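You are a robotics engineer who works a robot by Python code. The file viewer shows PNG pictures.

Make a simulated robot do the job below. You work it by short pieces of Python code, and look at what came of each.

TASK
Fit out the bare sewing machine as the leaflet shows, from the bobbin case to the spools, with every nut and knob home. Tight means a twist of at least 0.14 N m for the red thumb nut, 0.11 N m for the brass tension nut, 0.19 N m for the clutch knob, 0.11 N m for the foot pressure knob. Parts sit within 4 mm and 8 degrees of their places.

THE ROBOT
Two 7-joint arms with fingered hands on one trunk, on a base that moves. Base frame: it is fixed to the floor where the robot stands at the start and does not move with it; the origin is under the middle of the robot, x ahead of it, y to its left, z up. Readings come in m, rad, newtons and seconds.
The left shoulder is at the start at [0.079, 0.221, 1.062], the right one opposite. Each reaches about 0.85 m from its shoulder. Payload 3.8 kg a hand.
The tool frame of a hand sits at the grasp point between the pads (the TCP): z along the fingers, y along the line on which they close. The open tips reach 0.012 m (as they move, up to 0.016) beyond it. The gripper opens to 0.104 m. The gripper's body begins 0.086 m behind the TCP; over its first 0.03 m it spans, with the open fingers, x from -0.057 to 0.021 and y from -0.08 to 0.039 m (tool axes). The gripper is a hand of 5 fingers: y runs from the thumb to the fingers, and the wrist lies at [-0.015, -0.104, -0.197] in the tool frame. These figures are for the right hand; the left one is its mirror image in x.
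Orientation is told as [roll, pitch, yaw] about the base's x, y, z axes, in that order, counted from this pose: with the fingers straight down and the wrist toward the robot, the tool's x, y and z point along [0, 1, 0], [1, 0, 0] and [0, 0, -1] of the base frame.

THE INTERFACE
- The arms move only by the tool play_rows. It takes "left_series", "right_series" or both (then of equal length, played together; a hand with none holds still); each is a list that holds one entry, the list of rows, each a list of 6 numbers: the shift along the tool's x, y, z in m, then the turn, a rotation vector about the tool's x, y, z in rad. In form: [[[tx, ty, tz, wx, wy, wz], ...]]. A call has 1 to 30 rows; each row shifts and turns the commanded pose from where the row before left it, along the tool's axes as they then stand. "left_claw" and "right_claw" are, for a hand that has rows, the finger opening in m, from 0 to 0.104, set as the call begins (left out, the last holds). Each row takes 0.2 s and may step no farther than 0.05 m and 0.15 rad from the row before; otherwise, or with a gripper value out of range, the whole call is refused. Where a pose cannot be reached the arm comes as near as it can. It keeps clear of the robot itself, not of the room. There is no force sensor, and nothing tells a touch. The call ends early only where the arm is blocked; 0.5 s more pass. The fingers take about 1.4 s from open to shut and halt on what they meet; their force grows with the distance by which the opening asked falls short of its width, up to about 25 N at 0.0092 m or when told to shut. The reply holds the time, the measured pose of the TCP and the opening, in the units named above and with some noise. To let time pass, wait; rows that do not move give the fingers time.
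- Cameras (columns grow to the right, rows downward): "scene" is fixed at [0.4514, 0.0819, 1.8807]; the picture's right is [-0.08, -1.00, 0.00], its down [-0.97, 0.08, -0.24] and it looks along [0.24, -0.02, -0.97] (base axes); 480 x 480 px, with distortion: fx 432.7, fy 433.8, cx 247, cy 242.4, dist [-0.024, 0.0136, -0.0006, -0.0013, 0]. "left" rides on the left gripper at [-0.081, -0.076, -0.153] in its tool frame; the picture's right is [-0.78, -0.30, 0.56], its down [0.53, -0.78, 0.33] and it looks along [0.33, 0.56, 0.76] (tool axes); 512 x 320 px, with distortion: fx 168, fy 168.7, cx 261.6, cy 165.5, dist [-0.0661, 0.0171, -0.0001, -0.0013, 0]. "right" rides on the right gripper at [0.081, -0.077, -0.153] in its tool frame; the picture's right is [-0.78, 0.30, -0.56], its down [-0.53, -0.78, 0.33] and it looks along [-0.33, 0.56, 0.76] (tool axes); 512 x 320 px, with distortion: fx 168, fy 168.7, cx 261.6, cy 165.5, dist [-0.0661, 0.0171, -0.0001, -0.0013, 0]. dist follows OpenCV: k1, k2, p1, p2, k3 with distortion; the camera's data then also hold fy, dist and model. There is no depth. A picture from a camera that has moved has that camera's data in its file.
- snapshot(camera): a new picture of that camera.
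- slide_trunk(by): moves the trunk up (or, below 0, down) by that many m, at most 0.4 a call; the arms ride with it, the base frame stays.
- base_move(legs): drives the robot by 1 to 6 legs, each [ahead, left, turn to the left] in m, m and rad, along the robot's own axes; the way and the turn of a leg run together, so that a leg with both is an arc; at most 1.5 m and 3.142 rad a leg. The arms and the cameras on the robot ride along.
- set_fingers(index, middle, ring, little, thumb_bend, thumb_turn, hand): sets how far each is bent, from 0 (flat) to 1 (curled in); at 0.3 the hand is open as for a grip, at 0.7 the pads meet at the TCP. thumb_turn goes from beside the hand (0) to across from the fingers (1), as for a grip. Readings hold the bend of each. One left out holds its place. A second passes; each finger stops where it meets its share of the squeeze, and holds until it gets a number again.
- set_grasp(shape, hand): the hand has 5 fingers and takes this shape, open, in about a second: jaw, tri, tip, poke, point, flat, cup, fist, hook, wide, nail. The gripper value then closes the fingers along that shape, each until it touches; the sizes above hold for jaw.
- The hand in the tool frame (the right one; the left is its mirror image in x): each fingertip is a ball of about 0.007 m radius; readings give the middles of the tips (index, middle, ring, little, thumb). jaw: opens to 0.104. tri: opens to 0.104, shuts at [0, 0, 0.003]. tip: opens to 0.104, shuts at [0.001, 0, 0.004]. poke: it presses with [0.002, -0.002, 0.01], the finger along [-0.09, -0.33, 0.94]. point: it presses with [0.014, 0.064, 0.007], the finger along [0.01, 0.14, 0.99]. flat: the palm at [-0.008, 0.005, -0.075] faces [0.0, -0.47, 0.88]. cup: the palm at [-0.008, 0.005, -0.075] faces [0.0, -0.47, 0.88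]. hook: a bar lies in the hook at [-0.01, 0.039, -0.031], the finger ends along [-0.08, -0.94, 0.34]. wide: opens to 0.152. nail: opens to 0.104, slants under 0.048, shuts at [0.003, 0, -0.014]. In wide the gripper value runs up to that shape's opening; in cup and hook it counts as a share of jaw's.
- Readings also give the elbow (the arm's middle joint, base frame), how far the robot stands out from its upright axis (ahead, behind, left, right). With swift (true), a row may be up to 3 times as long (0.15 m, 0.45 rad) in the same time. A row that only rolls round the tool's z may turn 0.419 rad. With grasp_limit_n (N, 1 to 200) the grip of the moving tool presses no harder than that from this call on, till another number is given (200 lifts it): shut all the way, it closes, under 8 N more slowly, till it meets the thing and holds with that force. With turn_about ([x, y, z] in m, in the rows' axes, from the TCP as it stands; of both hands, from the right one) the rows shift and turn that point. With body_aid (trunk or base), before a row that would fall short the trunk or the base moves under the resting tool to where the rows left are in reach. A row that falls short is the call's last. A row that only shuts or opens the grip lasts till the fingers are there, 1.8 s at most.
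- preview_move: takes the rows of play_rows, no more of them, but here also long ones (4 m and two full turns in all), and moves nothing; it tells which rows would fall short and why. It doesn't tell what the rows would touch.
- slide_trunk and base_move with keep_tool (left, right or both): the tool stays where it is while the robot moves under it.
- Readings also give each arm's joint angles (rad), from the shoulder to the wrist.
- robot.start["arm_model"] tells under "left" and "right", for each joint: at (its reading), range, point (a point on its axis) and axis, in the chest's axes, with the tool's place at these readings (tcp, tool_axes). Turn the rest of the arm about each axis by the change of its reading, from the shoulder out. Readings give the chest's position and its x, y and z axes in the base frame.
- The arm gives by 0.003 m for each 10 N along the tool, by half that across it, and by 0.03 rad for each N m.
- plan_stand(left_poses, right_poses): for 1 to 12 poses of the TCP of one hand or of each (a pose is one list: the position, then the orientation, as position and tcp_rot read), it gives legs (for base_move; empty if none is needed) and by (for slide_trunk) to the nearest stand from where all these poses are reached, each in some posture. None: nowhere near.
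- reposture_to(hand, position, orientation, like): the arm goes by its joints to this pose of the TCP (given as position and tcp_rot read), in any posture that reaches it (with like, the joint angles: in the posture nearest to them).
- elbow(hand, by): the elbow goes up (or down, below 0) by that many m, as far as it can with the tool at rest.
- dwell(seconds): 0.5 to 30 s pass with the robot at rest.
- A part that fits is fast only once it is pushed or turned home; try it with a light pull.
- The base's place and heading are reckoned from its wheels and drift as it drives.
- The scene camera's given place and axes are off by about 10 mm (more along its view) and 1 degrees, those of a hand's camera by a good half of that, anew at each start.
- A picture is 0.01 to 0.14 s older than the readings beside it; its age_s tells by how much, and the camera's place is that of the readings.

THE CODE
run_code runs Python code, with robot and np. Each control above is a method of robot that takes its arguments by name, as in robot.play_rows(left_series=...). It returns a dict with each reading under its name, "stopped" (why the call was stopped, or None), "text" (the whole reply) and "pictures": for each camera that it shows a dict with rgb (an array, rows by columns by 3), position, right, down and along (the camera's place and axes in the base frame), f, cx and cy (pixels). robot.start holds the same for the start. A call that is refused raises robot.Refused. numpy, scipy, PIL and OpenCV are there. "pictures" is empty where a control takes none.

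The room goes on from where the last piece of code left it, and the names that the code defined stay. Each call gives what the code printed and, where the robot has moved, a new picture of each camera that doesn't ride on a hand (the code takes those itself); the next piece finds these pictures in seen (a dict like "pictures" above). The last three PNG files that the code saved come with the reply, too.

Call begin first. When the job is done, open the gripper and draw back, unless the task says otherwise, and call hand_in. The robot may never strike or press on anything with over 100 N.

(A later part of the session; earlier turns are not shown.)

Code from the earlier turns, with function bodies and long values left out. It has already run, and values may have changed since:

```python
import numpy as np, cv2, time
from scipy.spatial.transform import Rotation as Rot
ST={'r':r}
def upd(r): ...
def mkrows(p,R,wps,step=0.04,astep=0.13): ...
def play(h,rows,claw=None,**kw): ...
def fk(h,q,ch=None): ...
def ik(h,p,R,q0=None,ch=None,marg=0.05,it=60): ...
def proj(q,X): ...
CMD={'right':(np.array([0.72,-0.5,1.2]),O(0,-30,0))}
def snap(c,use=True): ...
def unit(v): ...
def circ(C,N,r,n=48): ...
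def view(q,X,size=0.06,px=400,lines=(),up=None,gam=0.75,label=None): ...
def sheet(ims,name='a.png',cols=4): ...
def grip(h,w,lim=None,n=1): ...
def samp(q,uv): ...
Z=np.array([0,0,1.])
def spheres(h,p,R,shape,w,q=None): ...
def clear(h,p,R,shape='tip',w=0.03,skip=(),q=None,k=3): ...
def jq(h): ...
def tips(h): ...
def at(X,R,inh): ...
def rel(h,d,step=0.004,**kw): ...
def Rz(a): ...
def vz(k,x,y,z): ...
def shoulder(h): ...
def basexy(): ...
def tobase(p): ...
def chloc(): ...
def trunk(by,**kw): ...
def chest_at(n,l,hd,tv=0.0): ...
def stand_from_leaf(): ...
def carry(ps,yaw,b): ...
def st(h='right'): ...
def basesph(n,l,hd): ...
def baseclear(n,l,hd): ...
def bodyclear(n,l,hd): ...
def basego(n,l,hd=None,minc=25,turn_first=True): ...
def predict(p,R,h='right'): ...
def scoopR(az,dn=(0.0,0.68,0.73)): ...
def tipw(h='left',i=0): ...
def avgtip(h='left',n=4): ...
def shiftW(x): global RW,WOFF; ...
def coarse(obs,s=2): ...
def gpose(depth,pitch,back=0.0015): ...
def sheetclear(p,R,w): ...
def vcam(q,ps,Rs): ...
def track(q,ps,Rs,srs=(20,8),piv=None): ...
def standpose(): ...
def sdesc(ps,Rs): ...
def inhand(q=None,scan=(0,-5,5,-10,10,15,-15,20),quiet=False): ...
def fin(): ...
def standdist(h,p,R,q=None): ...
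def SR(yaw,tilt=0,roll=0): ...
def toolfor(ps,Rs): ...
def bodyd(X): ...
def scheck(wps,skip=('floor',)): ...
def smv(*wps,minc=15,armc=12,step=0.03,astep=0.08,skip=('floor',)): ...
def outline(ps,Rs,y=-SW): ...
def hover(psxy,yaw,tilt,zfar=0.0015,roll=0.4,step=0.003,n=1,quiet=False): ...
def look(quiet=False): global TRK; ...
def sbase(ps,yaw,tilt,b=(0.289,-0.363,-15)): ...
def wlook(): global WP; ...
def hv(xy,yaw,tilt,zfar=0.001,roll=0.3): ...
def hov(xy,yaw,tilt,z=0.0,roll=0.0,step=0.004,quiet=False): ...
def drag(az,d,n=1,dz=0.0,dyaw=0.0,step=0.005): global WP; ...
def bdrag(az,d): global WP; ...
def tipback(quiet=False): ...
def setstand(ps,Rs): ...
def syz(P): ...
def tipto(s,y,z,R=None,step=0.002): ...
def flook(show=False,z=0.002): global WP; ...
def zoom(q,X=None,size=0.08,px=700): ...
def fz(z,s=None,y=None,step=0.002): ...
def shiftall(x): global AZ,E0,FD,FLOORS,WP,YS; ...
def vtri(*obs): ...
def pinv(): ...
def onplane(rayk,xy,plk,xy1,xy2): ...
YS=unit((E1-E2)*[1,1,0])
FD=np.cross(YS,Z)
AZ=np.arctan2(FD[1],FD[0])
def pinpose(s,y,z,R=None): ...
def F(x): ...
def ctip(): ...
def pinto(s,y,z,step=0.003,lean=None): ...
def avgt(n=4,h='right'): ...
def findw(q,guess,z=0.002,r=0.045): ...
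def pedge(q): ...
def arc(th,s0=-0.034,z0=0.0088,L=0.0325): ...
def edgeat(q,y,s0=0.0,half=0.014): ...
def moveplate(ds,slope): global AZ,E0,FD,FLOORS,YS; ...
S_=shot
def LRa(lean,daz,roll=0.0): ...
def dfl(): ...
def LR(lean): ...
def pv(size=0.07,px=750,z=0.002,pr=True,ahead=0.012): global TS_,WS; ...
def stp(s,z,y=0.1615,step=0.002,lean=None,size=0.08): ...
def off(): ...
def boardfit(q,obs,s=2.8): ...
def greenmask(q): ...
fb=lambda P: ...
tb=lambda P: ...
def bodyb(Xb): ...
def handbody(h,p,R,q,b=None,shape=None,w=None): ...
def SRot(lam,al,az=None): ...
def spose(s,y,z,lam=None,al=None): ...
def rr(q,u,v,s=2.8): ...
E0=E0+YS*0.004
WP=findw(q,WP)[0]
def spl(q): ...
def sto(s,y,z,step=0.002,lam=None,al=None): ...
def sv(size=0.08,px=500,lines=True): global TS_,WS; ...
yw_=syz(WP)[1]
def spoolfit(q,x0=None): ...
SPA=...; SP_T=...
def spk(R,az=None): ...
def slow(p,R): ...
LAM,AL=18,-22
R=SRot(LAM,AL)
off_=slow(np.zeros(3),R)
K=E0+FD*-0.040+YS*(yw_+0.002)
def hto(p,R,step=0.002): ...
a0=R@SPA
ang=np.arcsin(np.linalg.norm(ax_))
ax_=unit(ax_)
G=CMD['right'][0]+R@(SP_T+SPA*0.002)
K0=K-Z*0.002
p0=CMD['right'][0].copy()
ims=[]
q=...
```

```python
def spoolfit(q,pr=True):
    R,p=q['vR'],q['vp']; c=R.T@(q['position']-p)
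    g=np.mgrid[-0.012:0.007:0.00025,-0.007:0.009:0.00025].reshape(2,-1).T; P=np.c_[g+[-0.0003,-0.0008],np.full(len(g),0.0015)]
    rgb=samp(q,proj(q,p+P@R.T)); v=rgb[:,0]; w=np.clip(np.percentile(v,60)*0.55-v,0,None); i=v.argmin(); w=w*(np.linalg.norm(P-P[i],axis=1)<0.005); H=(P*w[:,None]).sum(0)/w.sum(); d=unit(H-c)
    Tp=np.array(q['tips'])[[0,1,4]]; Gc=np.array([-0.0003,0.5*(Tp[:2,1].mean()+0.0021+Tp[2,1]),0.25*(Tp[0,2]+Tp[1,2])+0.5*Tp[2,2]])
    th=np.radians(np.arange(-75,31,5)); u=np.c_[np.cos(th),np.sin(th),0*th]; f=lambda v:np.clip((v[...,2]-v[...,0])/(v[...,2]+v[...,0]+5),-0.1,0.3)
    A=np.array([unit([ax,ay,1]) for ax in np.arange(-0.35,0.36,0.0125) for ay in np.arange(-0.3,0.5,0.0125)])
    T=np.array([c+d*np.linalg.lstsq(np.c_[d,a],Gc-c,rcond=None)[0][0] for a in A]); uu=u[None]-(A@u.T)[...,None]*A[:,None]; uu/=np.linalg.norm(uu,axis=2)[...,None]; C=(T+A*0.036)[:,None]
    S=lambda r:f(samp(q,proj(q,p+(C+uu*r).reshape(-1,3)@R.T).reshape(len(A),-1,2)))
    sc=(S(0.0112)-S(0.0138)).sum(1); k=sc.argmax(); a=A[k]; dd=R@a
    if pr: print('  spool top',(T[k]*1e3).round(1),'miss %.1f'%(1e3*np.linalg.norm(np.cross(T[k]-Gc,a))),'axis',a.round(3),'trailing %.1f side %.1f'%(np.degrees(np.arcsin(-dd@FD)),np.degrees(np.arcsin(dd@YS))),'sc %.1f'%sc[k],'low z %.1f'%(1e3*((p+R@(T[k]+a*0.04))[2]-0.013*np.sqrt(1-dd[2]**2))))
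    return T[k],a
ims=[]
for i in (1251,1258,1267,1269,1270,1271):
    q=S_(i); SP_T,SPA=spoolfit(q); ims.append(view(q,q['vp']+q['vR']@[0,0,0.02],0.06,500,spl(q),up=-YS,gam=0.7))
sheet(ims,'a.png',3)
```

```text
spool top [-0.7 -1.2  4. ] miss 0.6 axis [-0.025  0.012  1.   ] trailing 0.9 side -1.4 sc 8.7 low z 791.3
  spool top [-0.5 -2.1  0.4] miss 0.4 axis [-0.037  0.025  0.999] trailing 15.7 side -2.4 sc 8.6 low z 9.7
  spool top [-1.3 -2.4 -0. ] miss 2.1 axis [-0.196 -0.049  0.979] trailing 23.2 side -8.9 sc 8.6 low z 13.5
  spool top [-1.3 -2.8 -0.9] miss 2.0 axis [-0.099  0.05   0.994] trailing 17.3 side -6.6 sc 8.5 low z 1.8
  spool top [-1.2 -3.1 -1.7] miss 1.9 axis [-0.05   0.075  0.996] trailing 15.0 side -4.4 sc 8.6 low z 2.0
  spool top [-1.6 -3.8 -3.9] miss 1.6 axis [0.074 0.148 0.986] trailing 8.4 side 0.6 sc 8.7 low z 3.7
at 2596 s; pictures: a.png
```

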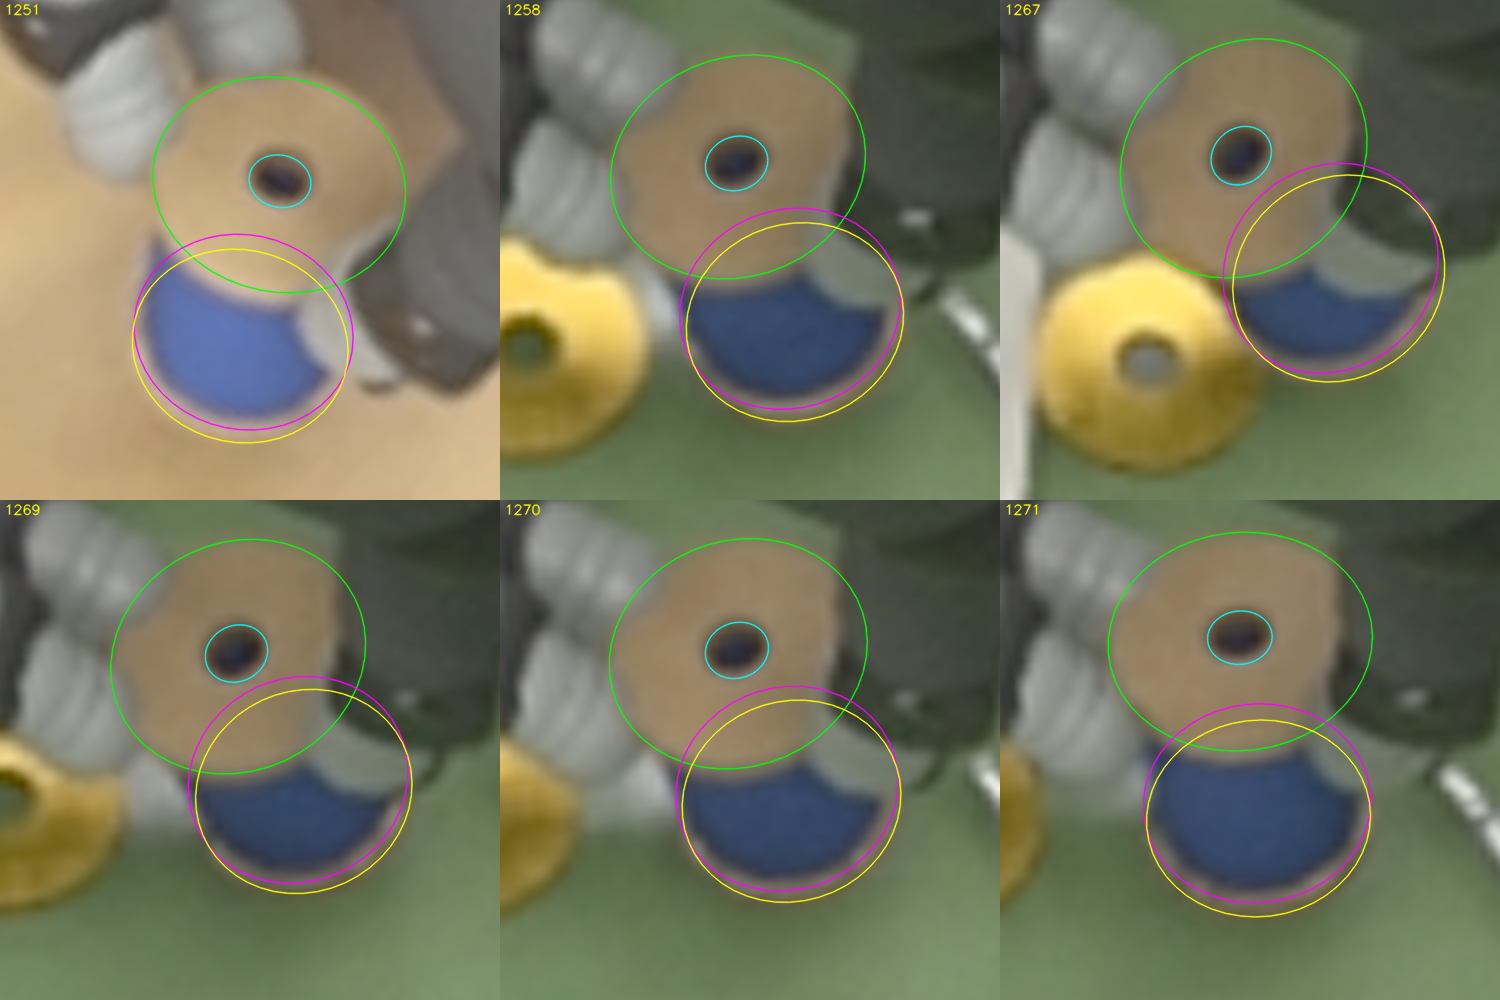

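```python
ims=[]
upd(robot.play_rows(right_series=[[[0]*6]*4],grasp_limit_n=20.0)); fin(); q=snap('right',False); SP_T,SPA=spoolfit(q)
ZF=slow(*CMD['right'])[2]; print('model low z at floor',ZF); q=sv()
def sto(s,y,z,step=0.002,lam=None,al=None):
    R=SRot(LAM if lam is None else lam,AL if al is None else al); p=at(E0+FD*s+YS*y,R,spk(R)); p[2]=z+ZF-slow(np.zeros(3),R)[2]; return hto(p,R,step)
yw_=WS[1]; c=syz(CMD['right'][0]+CMD['right'][1]@spk(CMD['right'][1])); o=TS_-c; print(o*1e3)
sto(c[0],c[1],0.003,0.0015); sto(-0.036-o[0],yw_-o[1],0.003,0.003); sto(-0.035-o[0],yw_-o[1],0.0012,0.001); q=sv(); SP_T,SPA=spoolfit(q)
sheet(ims,'a.png',2)
```

```text
w 0.0161 tips y [ 12.3  16.5  -4.4  -5.8 -17.8] z [  4.2   3.9 -65.3 -69.3   2.6]
  spool top [-1.9 -3.5 -4.3] miss 2.1 axis [0.074 0.124 0.99 ] trailing 9.7 side 1.1 sc 8.7 low z 3.9
model low z at floor 0.0018843956227025324
1273 edge pt [-45.9 162.9   4. ] cmd [-46.  163.5   1.9] washer (array([-15.6, 163.6]), 2.2) plate -0.1 y [ 12.3  16.5 -17.8] z [4.2 3.9 2.6] q4 0.45
[ 0.0727 -0.5966  2.0468]
1274 edge pt [-37.  164.    6.2] cmd [-35.1 164.2   3.1] washer (array([-15.2, 163.9]), 1.8) plate -0.1 y [ 12.4  16.5 -16.8] z [3.9 4.1 3.1] q4 0.44
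  spool top [-1.8 -2.4 -2.8] miss 2.0 axis [0.062 0.087 0.994] trailing 12.1 side 1.3 sc 8.6 low z 4.1
at 2600 s; pictures: scene, a.png
```

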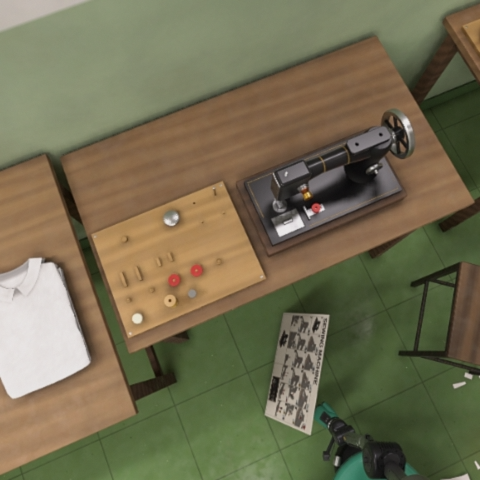

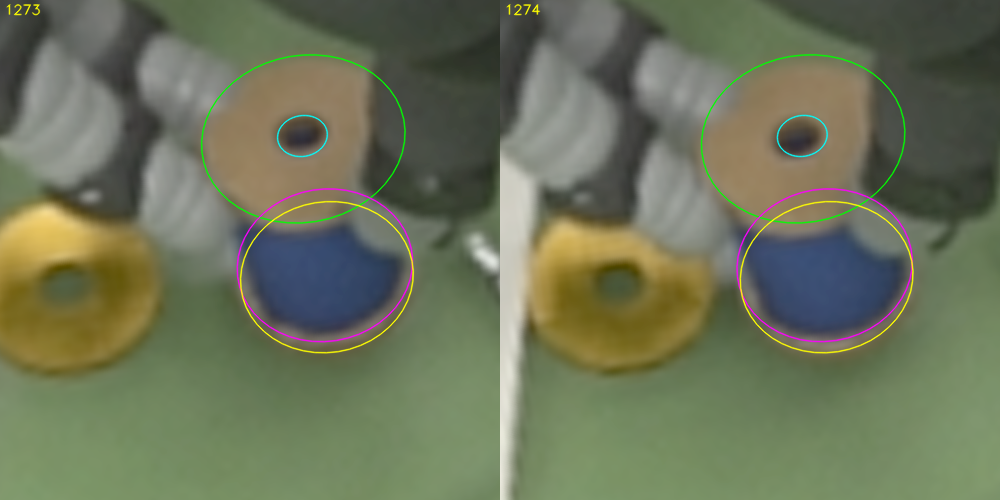

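```python
ims=[]
p,R=CMD['right']; wps=[(p+FD*ds+Z*dz,R) for ds,dz in ((0.005,0),(0.0075,0),(0.0095,0),(0.0105,0.0008),(0.0113,0.0025),(0.0122,0.005),(0.0135,0.008),(0.015,0.011))]
play('right',mkrows(p,R,wps,0.003)); CMD['right']=wps[-1]; q=sv(lines=False,px=750); T_,a_=spoolfit(q); sheet(ims,'a.png',1)
```

```text
1275 edge pt [-22.7 163.7  13.3] cmd [-21.2 164.   12.1] washer (array([-14.7, 164.8]), 2.0) plate -0.1 y [ 12.6  14.5 -17.4] z [3.5 4.1 3. ] q4 0.61
  spool top [-1.8 -3.4 -3.6] miss 2.4 axis [0.012 0.075 0.997] trailing 13.8 side -1.1 sc 8.7 low z 14.3
at 2603 s; pictures: scene, a.png
```

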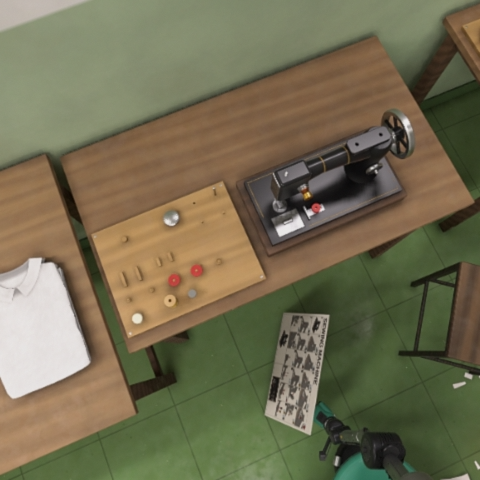

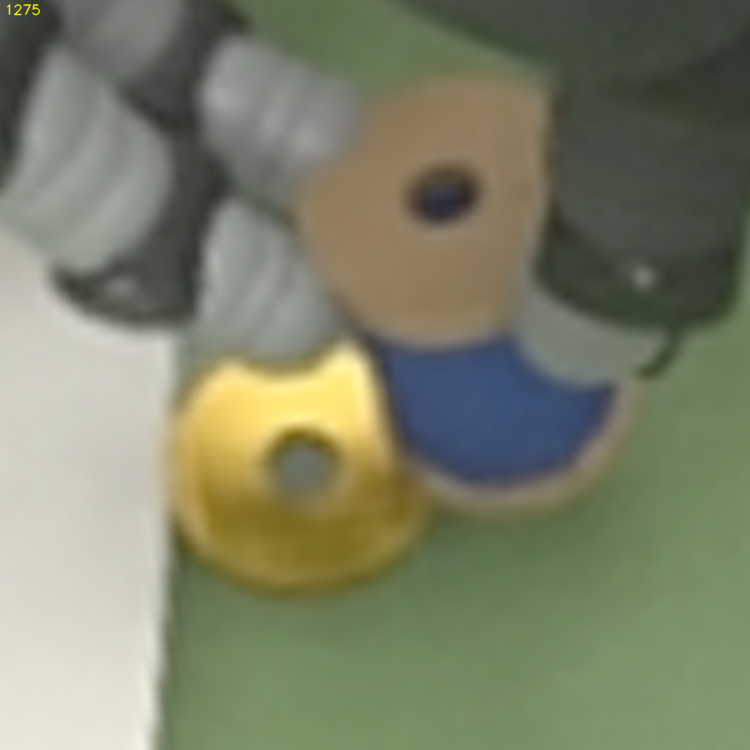

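```python
ims=[]; SP_T,SPA=T_,a_
sto(-0.0325,0.1645,0.008,0.004); sto(-0.0325,0.1645,0.0015,0.002); q=sv(lines=False); spoolfit(q); print((q['vp']-CMD['right'][0])*1e3)
for z in (0.0003,-0.0009):
    sto(-0.0325,0.1645,z,0.001); q=sv(lines=False); spoolfit(q); print((q['vp']-CMD['right'][0])*1e3)
for s in (-0.029,-0.0265,-0.024):
    sto(s,0.1645,-0.0005,0.0015); q=sv(lines=False); spoolfit(q); print((q['vp']-CMD['right'][0])*1e3)
    if pedge(q)[0]>0.0009: break
sheet(ims,'a.png',3)
```

```text
1276 edge pt [-33.3 164.    5.2] cmd [-32.5 164.5   3.4] washer (array([-15.8, 163.7]), 1.8) plate -0.6 y [ 12.6  15.7 -16.9] z [3.5 4.1 3.5] q4 0.45
  spool top [-1.9 -2.8 -4. ] miss 2.7 axis [0.    0.05  0.999] trailing 15.4 side -1.3 sc 8.6 low z 5.3
[-0.5079 -1.3849  1.7875]
1277 edge pt [-33.6 164.5   5.4] cmd [-32.5 164.5   2.2] washer (array([-15.8, 163.3]), 1.7) plate -0.4 y [ 12.6  15.7 -16.9] z [3.5 4.1 3.5] q4 0.44
  spool top [-2.  -2.8 -4. ] miss 2.7 axis [0.    0.05  0.999] trailing 15.4 side -1.2 sc 8.6 low z 5.5
[-0.9525 -1.0941  3.1675]
1278 edge pt [-33.3 164.6   2.6] cmd [-32.5 164.5   1. ] washer (array([-15.8, 164.7]), 1.7) plate -0.1 y [ 11.8  16.4 -17.6] z [3.8 4.3 2.5] q4 0.40
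  spool top [-2.  -3.5 -4.4] miss 2.9 axis [0.    0.062 0.998] trailing 14.7 side -1.5 sc 8.6 low z 3.3
[-0.6886 -0.641   1.5586]
1279 edge pt [-29.8 164.9   2.4] cmd [-29.  164.5   1.4] washer (array([-15.3, 165.7]), 1.7) plate -0.1 y [ 11.9  14.7 -18.6] z [3.9 4.2 2.9] q4 0.40
  spool top [-1.6 -4.  -5.4] miss 2.3 axis [-0.012  0.062  0.998] trailing 15.0 side -2.1 sc 8.6 low z 4.2
[-0.981  -0.4729  0.9704]
1280 edge pt [-28.7 164.1   3.3] cmd [-26.5 164.5   1.4] washer (array([-15.4, 164. ]), 1.7) plate -0.6 y [ 11.   14.7 -18.2] z [4.  4.2 2.7] q4 0.38
  spool top [-1.7 -4.1 -5.2] miss 2.7 axis [-0.025  0.05   0.998] trailing 16.0 side -2.6 sc 8.7 low z 4.9
[-1.4286 -2.4266  1.9312]
1281 edge pt [-28.9 162.5   4. ] cmd [-24.  164.5   1.4] washer (array([-15.8, 163.7]), 1.8) plate 3.6 y [ 11.   15.8 -18.2] z [4.  4.4 2.7] q4 0.38
  spool top [-1.8 -3.8 -4.9] miss 2.8 axis [-0.037  0.037  0.999] trailing 17.0 side -2.9 sc 8.6 low z 5.2
[ 0.9307 -2.0598  2.5841]
at 2610 s; pictures: scene, a.png
```

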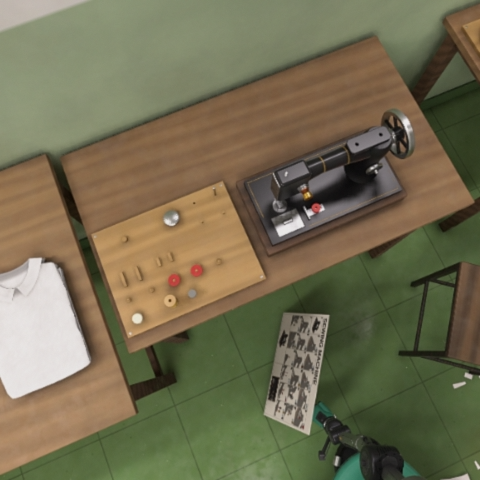

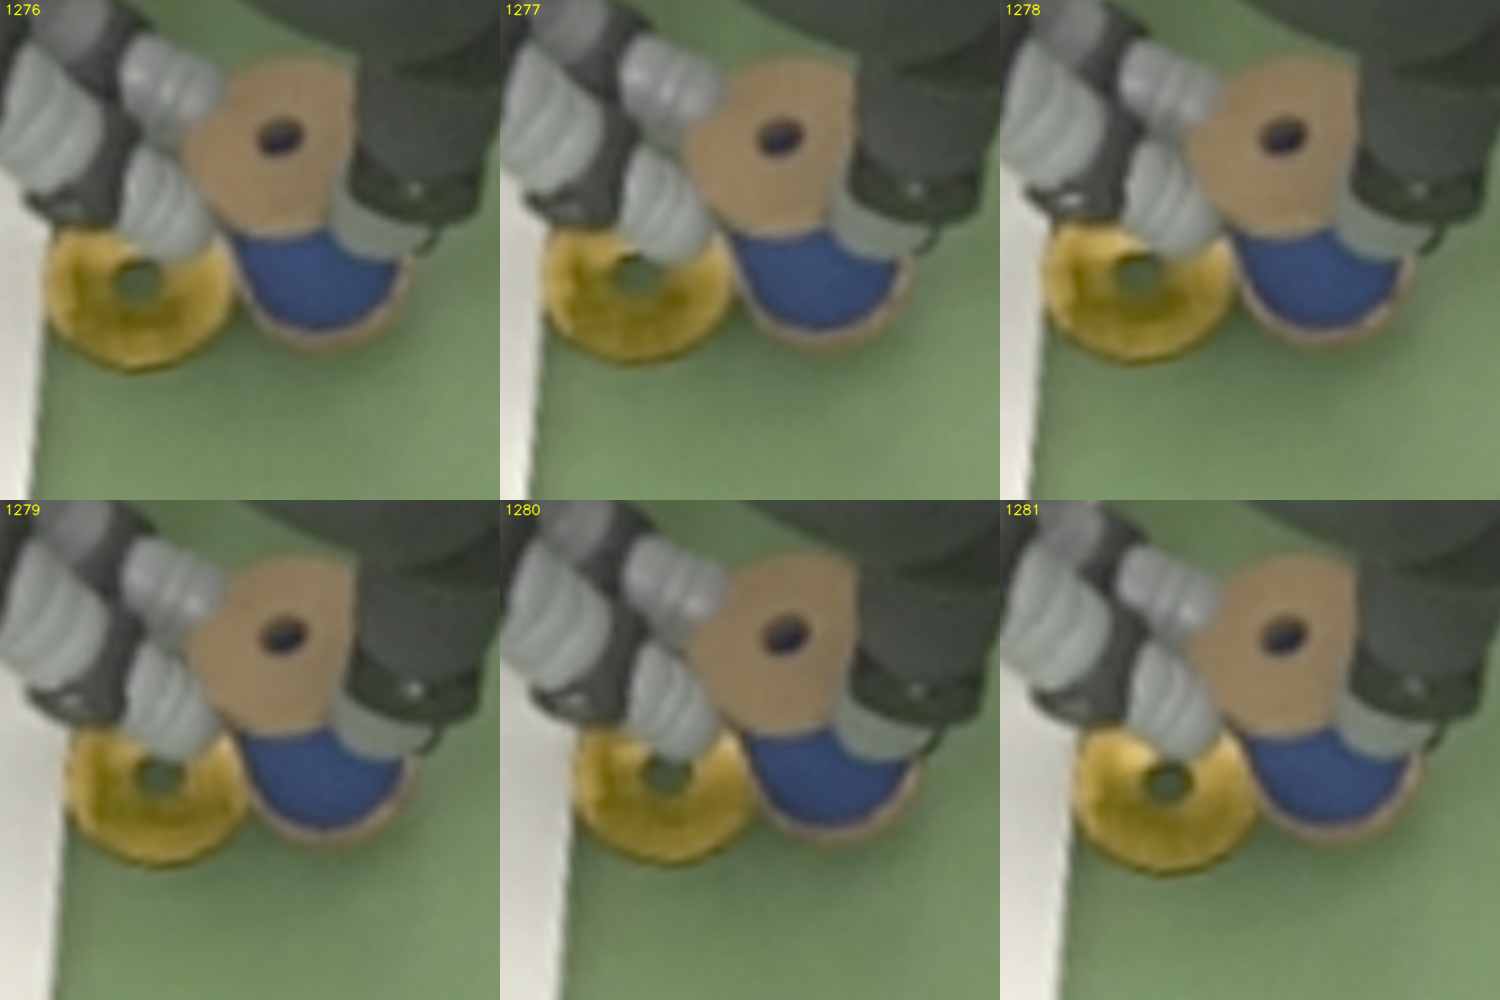

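```python
ims=[]
p,R=CMD['right']; wps=[(p+FD*ds+Z*dz,R) for ds,dz in ((0.0015,0.001),(0.003,0.0025),(0.0045,0.005),(0.006,0.008))]
play('right',mkrows(p,R,wps,0.003)); CMD['right']=wps[-1]; q=sv(lines=False,px=750); T_,a_=spoolfit(q); sheet(ims,'a.png',1)
```

```text
1282 edge pt [-24.3 164.3  11. ] cmd [-18.  164.5   9.4] washer (array([-15.1, 166.4]), 1.8) plate 5.9 y [ 12.3  16.1 -18.6] z [3.5 3.8 3.4] q4 0.54
  spool top [-1.9 -3.9 -4.6] miss 2.7 axis [0.    0.062 0.998] trailing 14.6 side -1.5 sc 8.6 low z 12.0
at 2611 s; pictures: scene, a.png
```

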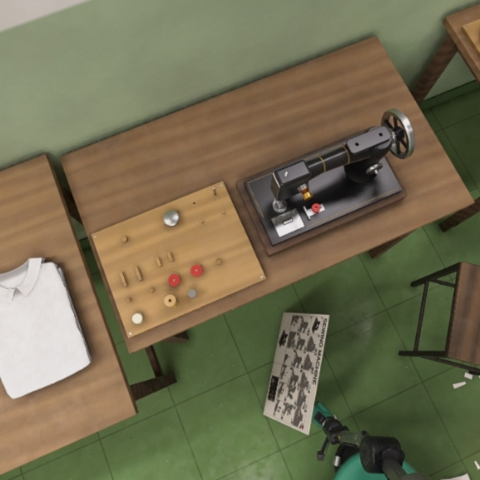

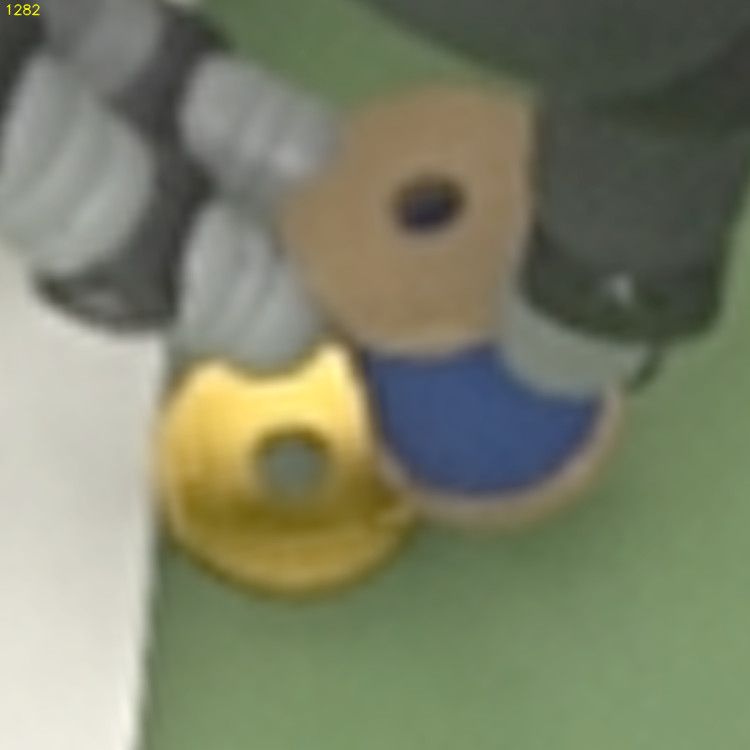

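```python
ims=[]; SP_T,SPA=T_,a_
moveplate(0.0059-0.014*0.18,0.014); WP=findw(q,WP)[0]; print(syz(WP),pedge(q)); yw_=syz(WP)[1]
ZF=0.0019+0.0005
sto(-0.0305,yw_,0.008,0.004,lam=16); sto(-0.0305,yw_,0.002,0.002,lam=16); sto(-0.0305,yw_,0.0,0.001,lam=16); q=sv(); spoolfit(q)
grip('right',0.046,12); upd(robot.dwell(seconds=0.5)); q=sv(lines=False); sheet(ims,'a.png',2)
```

```text
[-0.0149  0.1662  0.002 ] [-0.0004 -0.001   0.    ]
1283 edge pt [-31.1 166.7   5.6] cmd [-30.5 166.2   2.4] washer (array([-15.5, 165.2]), 1.6) plate 0.1 y [ 12.   16.1 -18.6] z [4.  3.8 3.4] q4 0.40
  spool top [-1.7 -3.4 -4.7] miss 2.3 axis [0.    0.05  0.999] trailing 13.7 side -0.9 sc 8.7 low z 5.5
1284 edge pt [-31.2 165.7   5.2] cmd [-30.5 166.2   2.4] washer (array([-16.3, 164.7]), 2.1) plate -0.6 y [ 30.3  29.8 -31.3] z [3.4 3.7 2.9] q4 0.39
at 2616 s; pictures: scene, a.png
```

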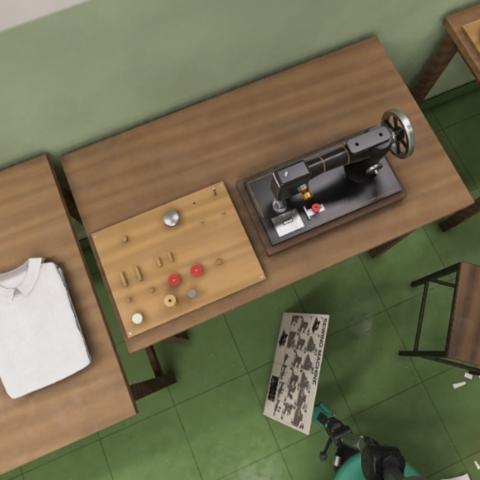

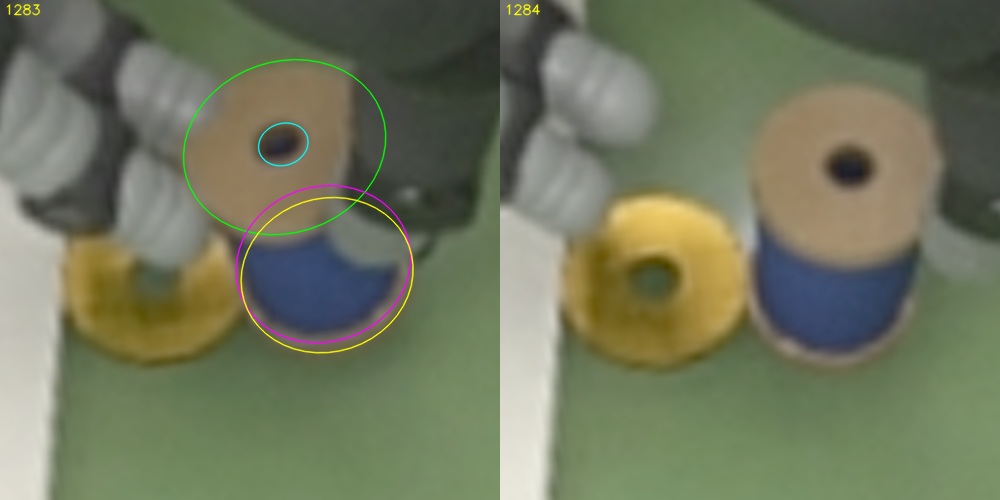

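```python
Tt=vz(-1,350,166,0.040); print(syz(Tt)*1e3)
for dz in (0,0.003):
    T0=vz(-1,350,166,0.040+dz); ims.append(view(q,T0-Z*0.02,0.06,500,[circ(T0,Z,0.0143),circ(T0,Z,0.0035),circ(T0-Z*0.036,Z,0.0124),circ(T0-Z*0.04,Z,0.0143)],up=-YS,gam=0.7))
sheet(ims[-2:],'a.png',2)
o3=q['vp']-CMD['right'][0]; print(o3*1e3)
for lam in (12,14,16):
  for al in (-22,-10):
    R=SRot(lam,al); th=R@[0,-0.0195,0.003]; gc=R@[0,-0.001,0.0035]; p=np.r_[(Tt-gc)[:2],0.0372-th[2]]; q_,e=ik('right',p,R,jq('right'),marg=0.0); q2_,e2=ik('right',p+FD*0.006,R,q_,marg=0.0)
    print(lam,al,p.round(4),q_.round(2),round(e,4),q2_[3].round(2),round(e2,4),handbody('right',p,R,q_))
```

```text
[-45.5361 165.4816  40.    ]
[-0.1496 -1.2349  2.8119]
12 -22 [ 0.0946 -0.243   0.0364] [ 0.67  0.19 -1.86  0.19 -0.81 -0.38  2.9 ] 0.0024 0.19 0.003 (13, 'cam')
12 -10 [ 0.0944 -0.2429  0.0361] [ 0.62  0.27 -1.39  0.27 -1.56 -0.31  3.  ] 0.0049 0.26 0.0054 (3, 'cam')
14 -22 [ 0.0946 -0.243   0.0357] [ 0.68  0.19 -1.86  0.19 -0.74 -0.34  2.82] 0.0019 0.19 0.0026 (18, 'cam')
14 -10 [ 0.0945 -0.2428  0.0355] [ 0.63  0.25 -1.43  0.24 -1.52 -0.27  3.  ] 0.004 0.24 0.0046 (8, 'cam')
16 -22 [ 0.0947 -0.2429  0.0351] [ 0.69  0.19 -1.85  0.19 -0.65 -0.31  2.72] 0.0017 0.19 0.0025 (22, 'thumb')
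16 -10 [ 0.0946 -0.2427  0.0348] [ 0.66  0.24 -1.55  0.22 -1.41 -0.24  3.  ] 0.0036 0.21 0.0043 (13, 'cam')
at 2616 s; pictures: a.png
```

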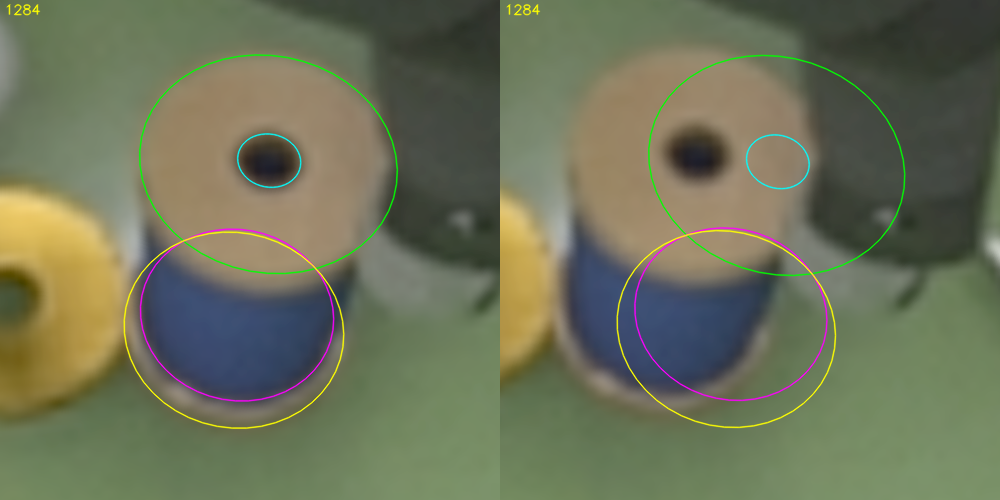

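```python
x,y,t=basexy(); Sh=shoulder('right'); print(Sh,q['vp'],jq('right'),fk('right',jq('right'))[0],np.linalg.norm((fk('right',jq('right'))[2][5]-Sh)[:2]))
res=[]
for lam in (10,12,14,16,18,20):
  for al in (-35,-22,-10):
    R=SRot(lam,al); th=R@[0,-0.0195,0.003]; gc=R@[0,-0.001,0.0035]; p=np.r_[(Tt-gc)[:2],0.0385-th[2]]; W_=p+R@[-0.015,-0.104,-0.197]; X,a,N=spheres('right',p,R,'tri',0.03)
    for dx in np.arange(-0.01,0.041,0.01):
      for dy in np.arange(-0.05,0.041,0.01):
        d=Rz(t)@[dx,dy,0]; L=np.linalg.norm(W_+FD*0.005-(Sh+d)); c=bodyb((X-[x,y,0]-d)@Rz(t))-a
        res.append((round(float(L),4),round(c.min()*1e3),N[c.argmin()],lam,al,round(dx,2),round(dy,2)))
for lam in (10,12,14,16,18,20): print(sorted(r for r in res if r[3]==lam and r[1]>=10)[:3])
```

```text
[-0.0476 -0.2823  0.8699] [ 0.0998 -0.2329  0.0415] [ 0.735  0.284 -1.817  0.386 -0.478 -0.367  2.496] [ 0.0991 -0.2321  0.0409] 0.10576798733374161
[(0.626, 11, 'wrist', 10, -22, np.float64(-0.01), np.float64(-0.01)), (0.6267, 10, 'wrist', 10, -35, np.float64(0.03), np.float64(0.04)), (0.6268, 13, 'cam', 10, -22, np.float64(0.0), np.float64(0.01))]
[(0.6249, 13, 'cam', 12, -22, np.float64(0.0), np.float64(0.0)), (0.6253, 16, 'wrist', 12, -22, np.float64(-0.01), np.float64(-0.01)), (0.6254, 11, 'wrist', 12, -35, np.float64(0.01), np.float64(0.02))]
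[(0.6236, 13, 'wrist', 14, -22, np.float64(0.0), np.float64(-0.01)), (0.6243, 13, 'wrist', 14, -22, np.float64(-0.01), np.float64(-0.02)), (0.6243, 14, 'cam', 14, -22, np.float64(0.01), np.float64(0.01))]
[(0.6222, 10, 'cam', 16, -22, np.float64(0.01), np.float64(-0.01)), (0.6229, 10, 'cam', 16, -22, np.float64(0.02), np.float64(0.01)), (0.6229, 11, 'wrist', 16, -22, np.float64(0.0), np.float64(-0.02))]
[(0.622, 10, 'cam', 18, -22, np.float64(0.02), np.float64(0.0)), (0.6224, 14, 'thumb', 18, -22, np.float64(0.01), np.float64(-0.01)), (0.6229, 10, 'wrist', 18, -35, np.float64(0.04), np.float64(0.03))]
[(0.6221, 10, 'thumb', 20, -22, np.float64(0.03), np.float64(0.01)), (0.6223, 11, 'thumb', 20, -22, np.float64(0.01), np.float64(-0.02)), (0.6223, 12, 'thumb', 20, -22, np.float64(0.02), np.float64(0.0))]
at 2616 s; pictures: none, as the robot has not moved
```

```python
ims=[]; LAM,AL=14,-22; R=SRot(LAM,AL); gc=R@[0,-0.001,0.0035]; pt=np.r_[(Tt-gc)[:2],0.0400]
o3=np.array([-0.0003,-0.0012,0.0022])
print(robot.preview_move(right_series=[mkrows(*CMD['right'],[(pt-o3,R),(pt-o3+FD*0.005,R)],0.004)])['text'][:300])
hto(pt-o3,R,0.002); q=snap('right',False); print((q['vp']-pt)*1e3,jq('right'),handbody('right',*CMD['right'],jq('right')))
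for T_ in tips('right')[[0,1,4]]: X=q['vp']+q['vR']@T_; print((syz(X)-syz(Tt)*[1,1,0])*1e3)
sheet([view(q,Tt-Z*0.02,0.08,750,[circ(Tt,Z,0.0143),circ(Tt,Z,0.0035),circ(Tt-Z*0.036,Z,0.0124),circ(Tt-Z*0.04,Z,0.0143)],up=-YS,gam=0.7)],'a.png',1)
```

```text
every row is in reach
right fingertips at the last pose, as now bent (base frame): [[0.181, -0.18, 0.029], [0.193, -0.191, 0.03], [0.186, -0.215, 0.097], [0.193, -0.222, 0.106], [0.146, -0.229, 0.044]]
[ 0.4368  0.5138 -0.4312] [ 0.702  0.274 -1.829  0.36  -0.62  -0.408  2.653] (18, 'cam')
[31.526  -4.9887 28.7827]
[ 25.0396 -19.9963  30.1965]
[-26.1755  11.9898  43.6813]
at 2618 s; pictures: scene, a.png
```

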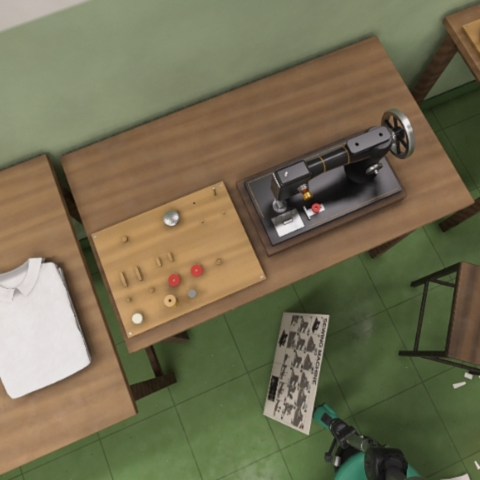

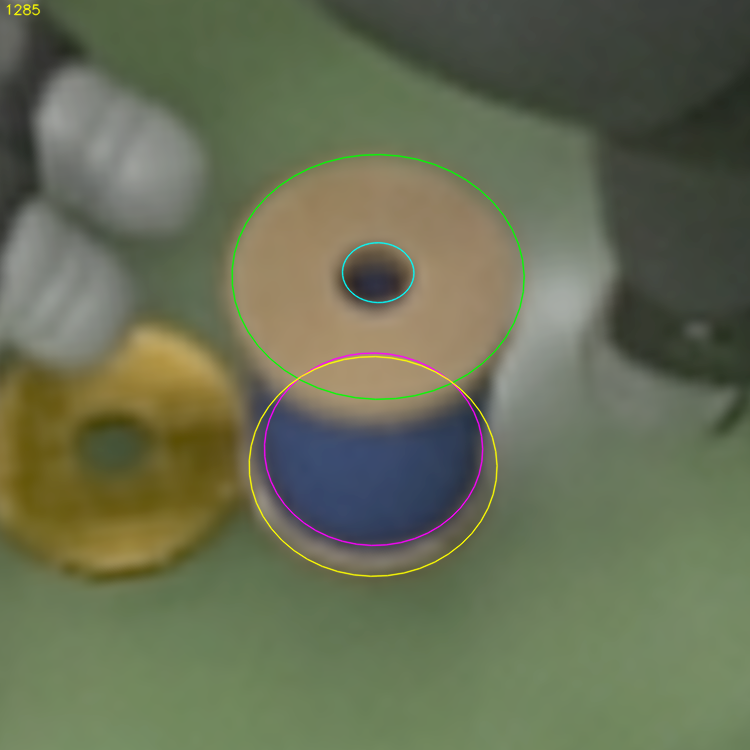

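```python
ims=[]; rel('right',-Z*0.0007)
grip('right',0.0,10); q1=snap('right',False); T_,a_=spoolfit(q1); tl=np.degrees(np.arcsin(-(q1['vR']@a_)@FD)); fin()
if tl<9 and ST['r']['right_grip_width']>0.016:
    p,R=CMD['right']; wps=[(p+FD*ds+Z*dz,R) for ds,dz in ((0.002,0.0002),(0.004,0.0004),(0.0052,0.0014),(0.0062,0.003),(0.0072,0.0055),(0.0085,0.0085),(0.010,0.0115))]
    play('right',mkrows(p,R,wps,0.004)); CMD['right']=wps[-1]
SP_T,SPA=T_,a_; ims.append(view(q1,Tt-Z*0.03+FD*0.013,0.08,750,spl(q1),up=-YS,gam=0.7)); q=sv(lines=False,px=750); T_,a_=spoolfit(q); sheet(ims,'a.png',2)
```

```text
spool top [-0.4 -2.3  1.2] miss 0.1 axis [0.074 0.184 0.98 ] trailing 2.7 side -0.4 sc 8.6 low z -1.0
  w 0.023 tips y [ 15.8  16.4  -6.7  -8.9 -22.2] z [  3.6   4.1 -55.2 -61.6   3.4]
1287 edge pt [-24.9 164.8  10.6] cmd [-24.  166.    7.5] washer (array([-14.9, 165. ]), 1.8) plate 0.9 y [ 15.2  16.  -20.6] z [3.7 3.5 2.6] q4 0.59
  spool top [-0.6 -2.1 -0.1] miss 0.3 axis [0.037 0.124 0.992] trailing 6.8 side -0.7 sc 8.6 low z 11.1
at 2622 s; pictures: scene, a.png
```

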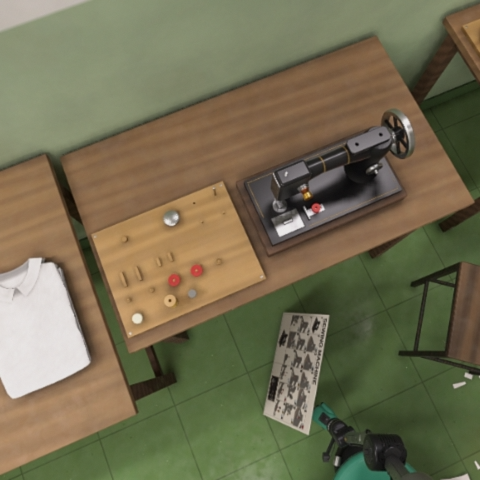

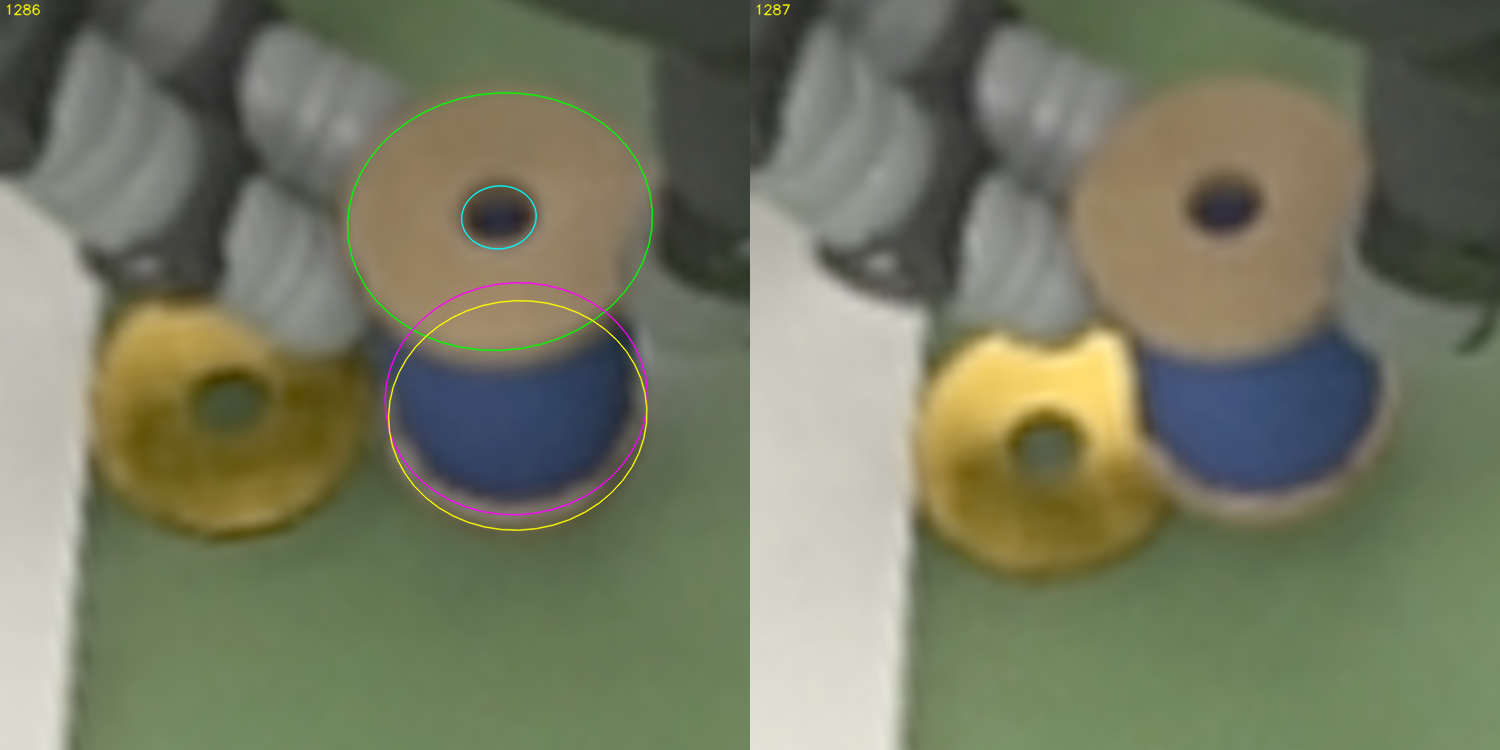

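```python
ims=[]; SP_T,SPA=T_,a_
ZF=p[2]+slow(np.zeros(3),R)[2]; print('ZF',ZF,p[2])
p0=p.copy()
hto(p0+FD*0.001+Z*0.008,R,0.005); hto(p0+FD*0.001+Z*0.0015,R,0.003); hto(p0+FD*0.002+Z*0.0002,R,0.001); q=sv(lines=False); e0=pedge(q)[0]
ds=0.002
for k in range(4):
    ds+=0.002; hto(p0+FD*ds+Z*0.0002,R,0.002); q=sv(lines=False); spoolfit(q)
    if pedge(q)[0]-e0>0.0011: break
dz=0.0002
for k in range(4):
    ds+=0.001; dz+=0.001; hto(p0+FD*ds+Z*dz,R,0.002); q=sv(lines=False); spoolfit(q)
sheet(ims,'a.png',3)
```

```text
ZF -0.003520155927693752 0.0371
1288 edge pt [-35.5 165.3  -1.8] cmd [-34.4 165.3  -3.3] washer (array([-15.8, 166.6]), 1.8) plate 0.6 y [ 15.2  16.  -20.6] z [3.7 3.5 2.6] q4 0.36
1289 edge pt [-33.3 164.5  -1.9] cmd [-32.4 165.3  -3.3] washer (array([-15.9, 166. ]), 1.8) plate -0.1 y [ 15.2  16.1 -20.6] z [3.7 3.9 2.6] q4 0.34
  spool top [-0.8 -2.4 -0.6] miss 0.7 axis [0.037 0.099 0.994] trailing 8.1 side -0.1 sc 8.5 low z -1.5
1290 edge pt [-30.6 165.4  -0.6] cmd [-30.4 165.3  -3.3] washer (array([-15.3, 166.1]), 1.7) plate -1.4 y [ 13.8  16.1 -20.6] z [3.8 3.9 2.6] q4 0.33
  spool top [-0.8 -2.6 -1.3] miss 0.5 axis [0.05  0.099 0.994] trailing 7.9 side 0.5 sc 8.7 low z 0.6
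1291 edge pt [-28.7 165.2  -1.5] cmd [-28.4 165.3  -3.3] washer (array([-14.8, 166.6]), 1.7) plate -0.4 y [ 14.4  16.1 -19.2] z [3.5 3.9 2.8] q4 0.33
  spool top [-1.1 -2.1 -1.1] miss 1.1 axis [0.05  0.062 0.997] trailing 9.9 side 1.4 sc 8.6 low z -0.8
1292 edge pt [-27.5 164.4  -1.6] cmd [-26.4 165.3  -3.3] washer (array([-14.9, 166.5]), 1.7) plate 0.4 y [ 13.4  16.5 -19.2] z [3.3 5.2 2.8] q4 0.30
  spool top [-1.3 -2.2 -1.7] miss 1.3 axis [0.05  0.025 0.998] trailing 11.9 side 2.2 sc 8.8 low z -0.5
1293 edge pt [-26.4 164.1   0.7] cmd [-25.4 165.3  -2.3] washer (array([-15.2, 165.4]), 1.7) plate 0.9 y [ 14.1  16.5 -19.2] z [3.3 5.2 2.8] q4 0.34
  spool top [-1.2 -2.  -1. ] miss 1.4 axis [0.    0.012 1.   ] trailing 13.6 side -0.2 sc 8.5 low z 0.9
1294 edge pt [-25.9 164.9   0.4] cmd [-24.4 165.3  -1.3] washer (array([-15.1, 166.1]), 1.7) plate 0.9 y [ 13.6  16.7 -19.2] z [2.4 4.5 2.8] q4 0.37
  spool top [-0.9 -1.8 -1. ] miss 1.1 axis [-0.025  0.     1.   ] trailing 14.8 side -1.3 sc 8.6 low z 0.5
1295 edge pt [-24.9 165.5   1.2] cmd [-23.4 165.3  -0.3] washer (array([-15.3, 167.6]), 1.7) plate 0.6 y [ 13.6  16.7 -19.2] z [2.4 4.5 2.8] q4 0.42
  spool top [-1.  -1.8 -1. ] miss 1.2 axis [-0.037 -0.012  0.999] trailing 15.7 side -1.7 sc 8.6 low z 1.3
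1296 edge pt [-24.6 164.8   2.4] cmd [-22.4 165.3   0.7] washer (array([-15.1, 167. ]), 1.8) plate 2.1 y [ 13.6  16.7 -19.2] z [2.4 4.5 2.8] q4 0.43
  spool top [-1.  -1.8 -1. ] miss 1.2 axis [-0.037 -0.012  0.999] trailing 15.7 side -1.6 sc 8.7 low z 2.4
at 2628 s; pictures: scene, a.png
```

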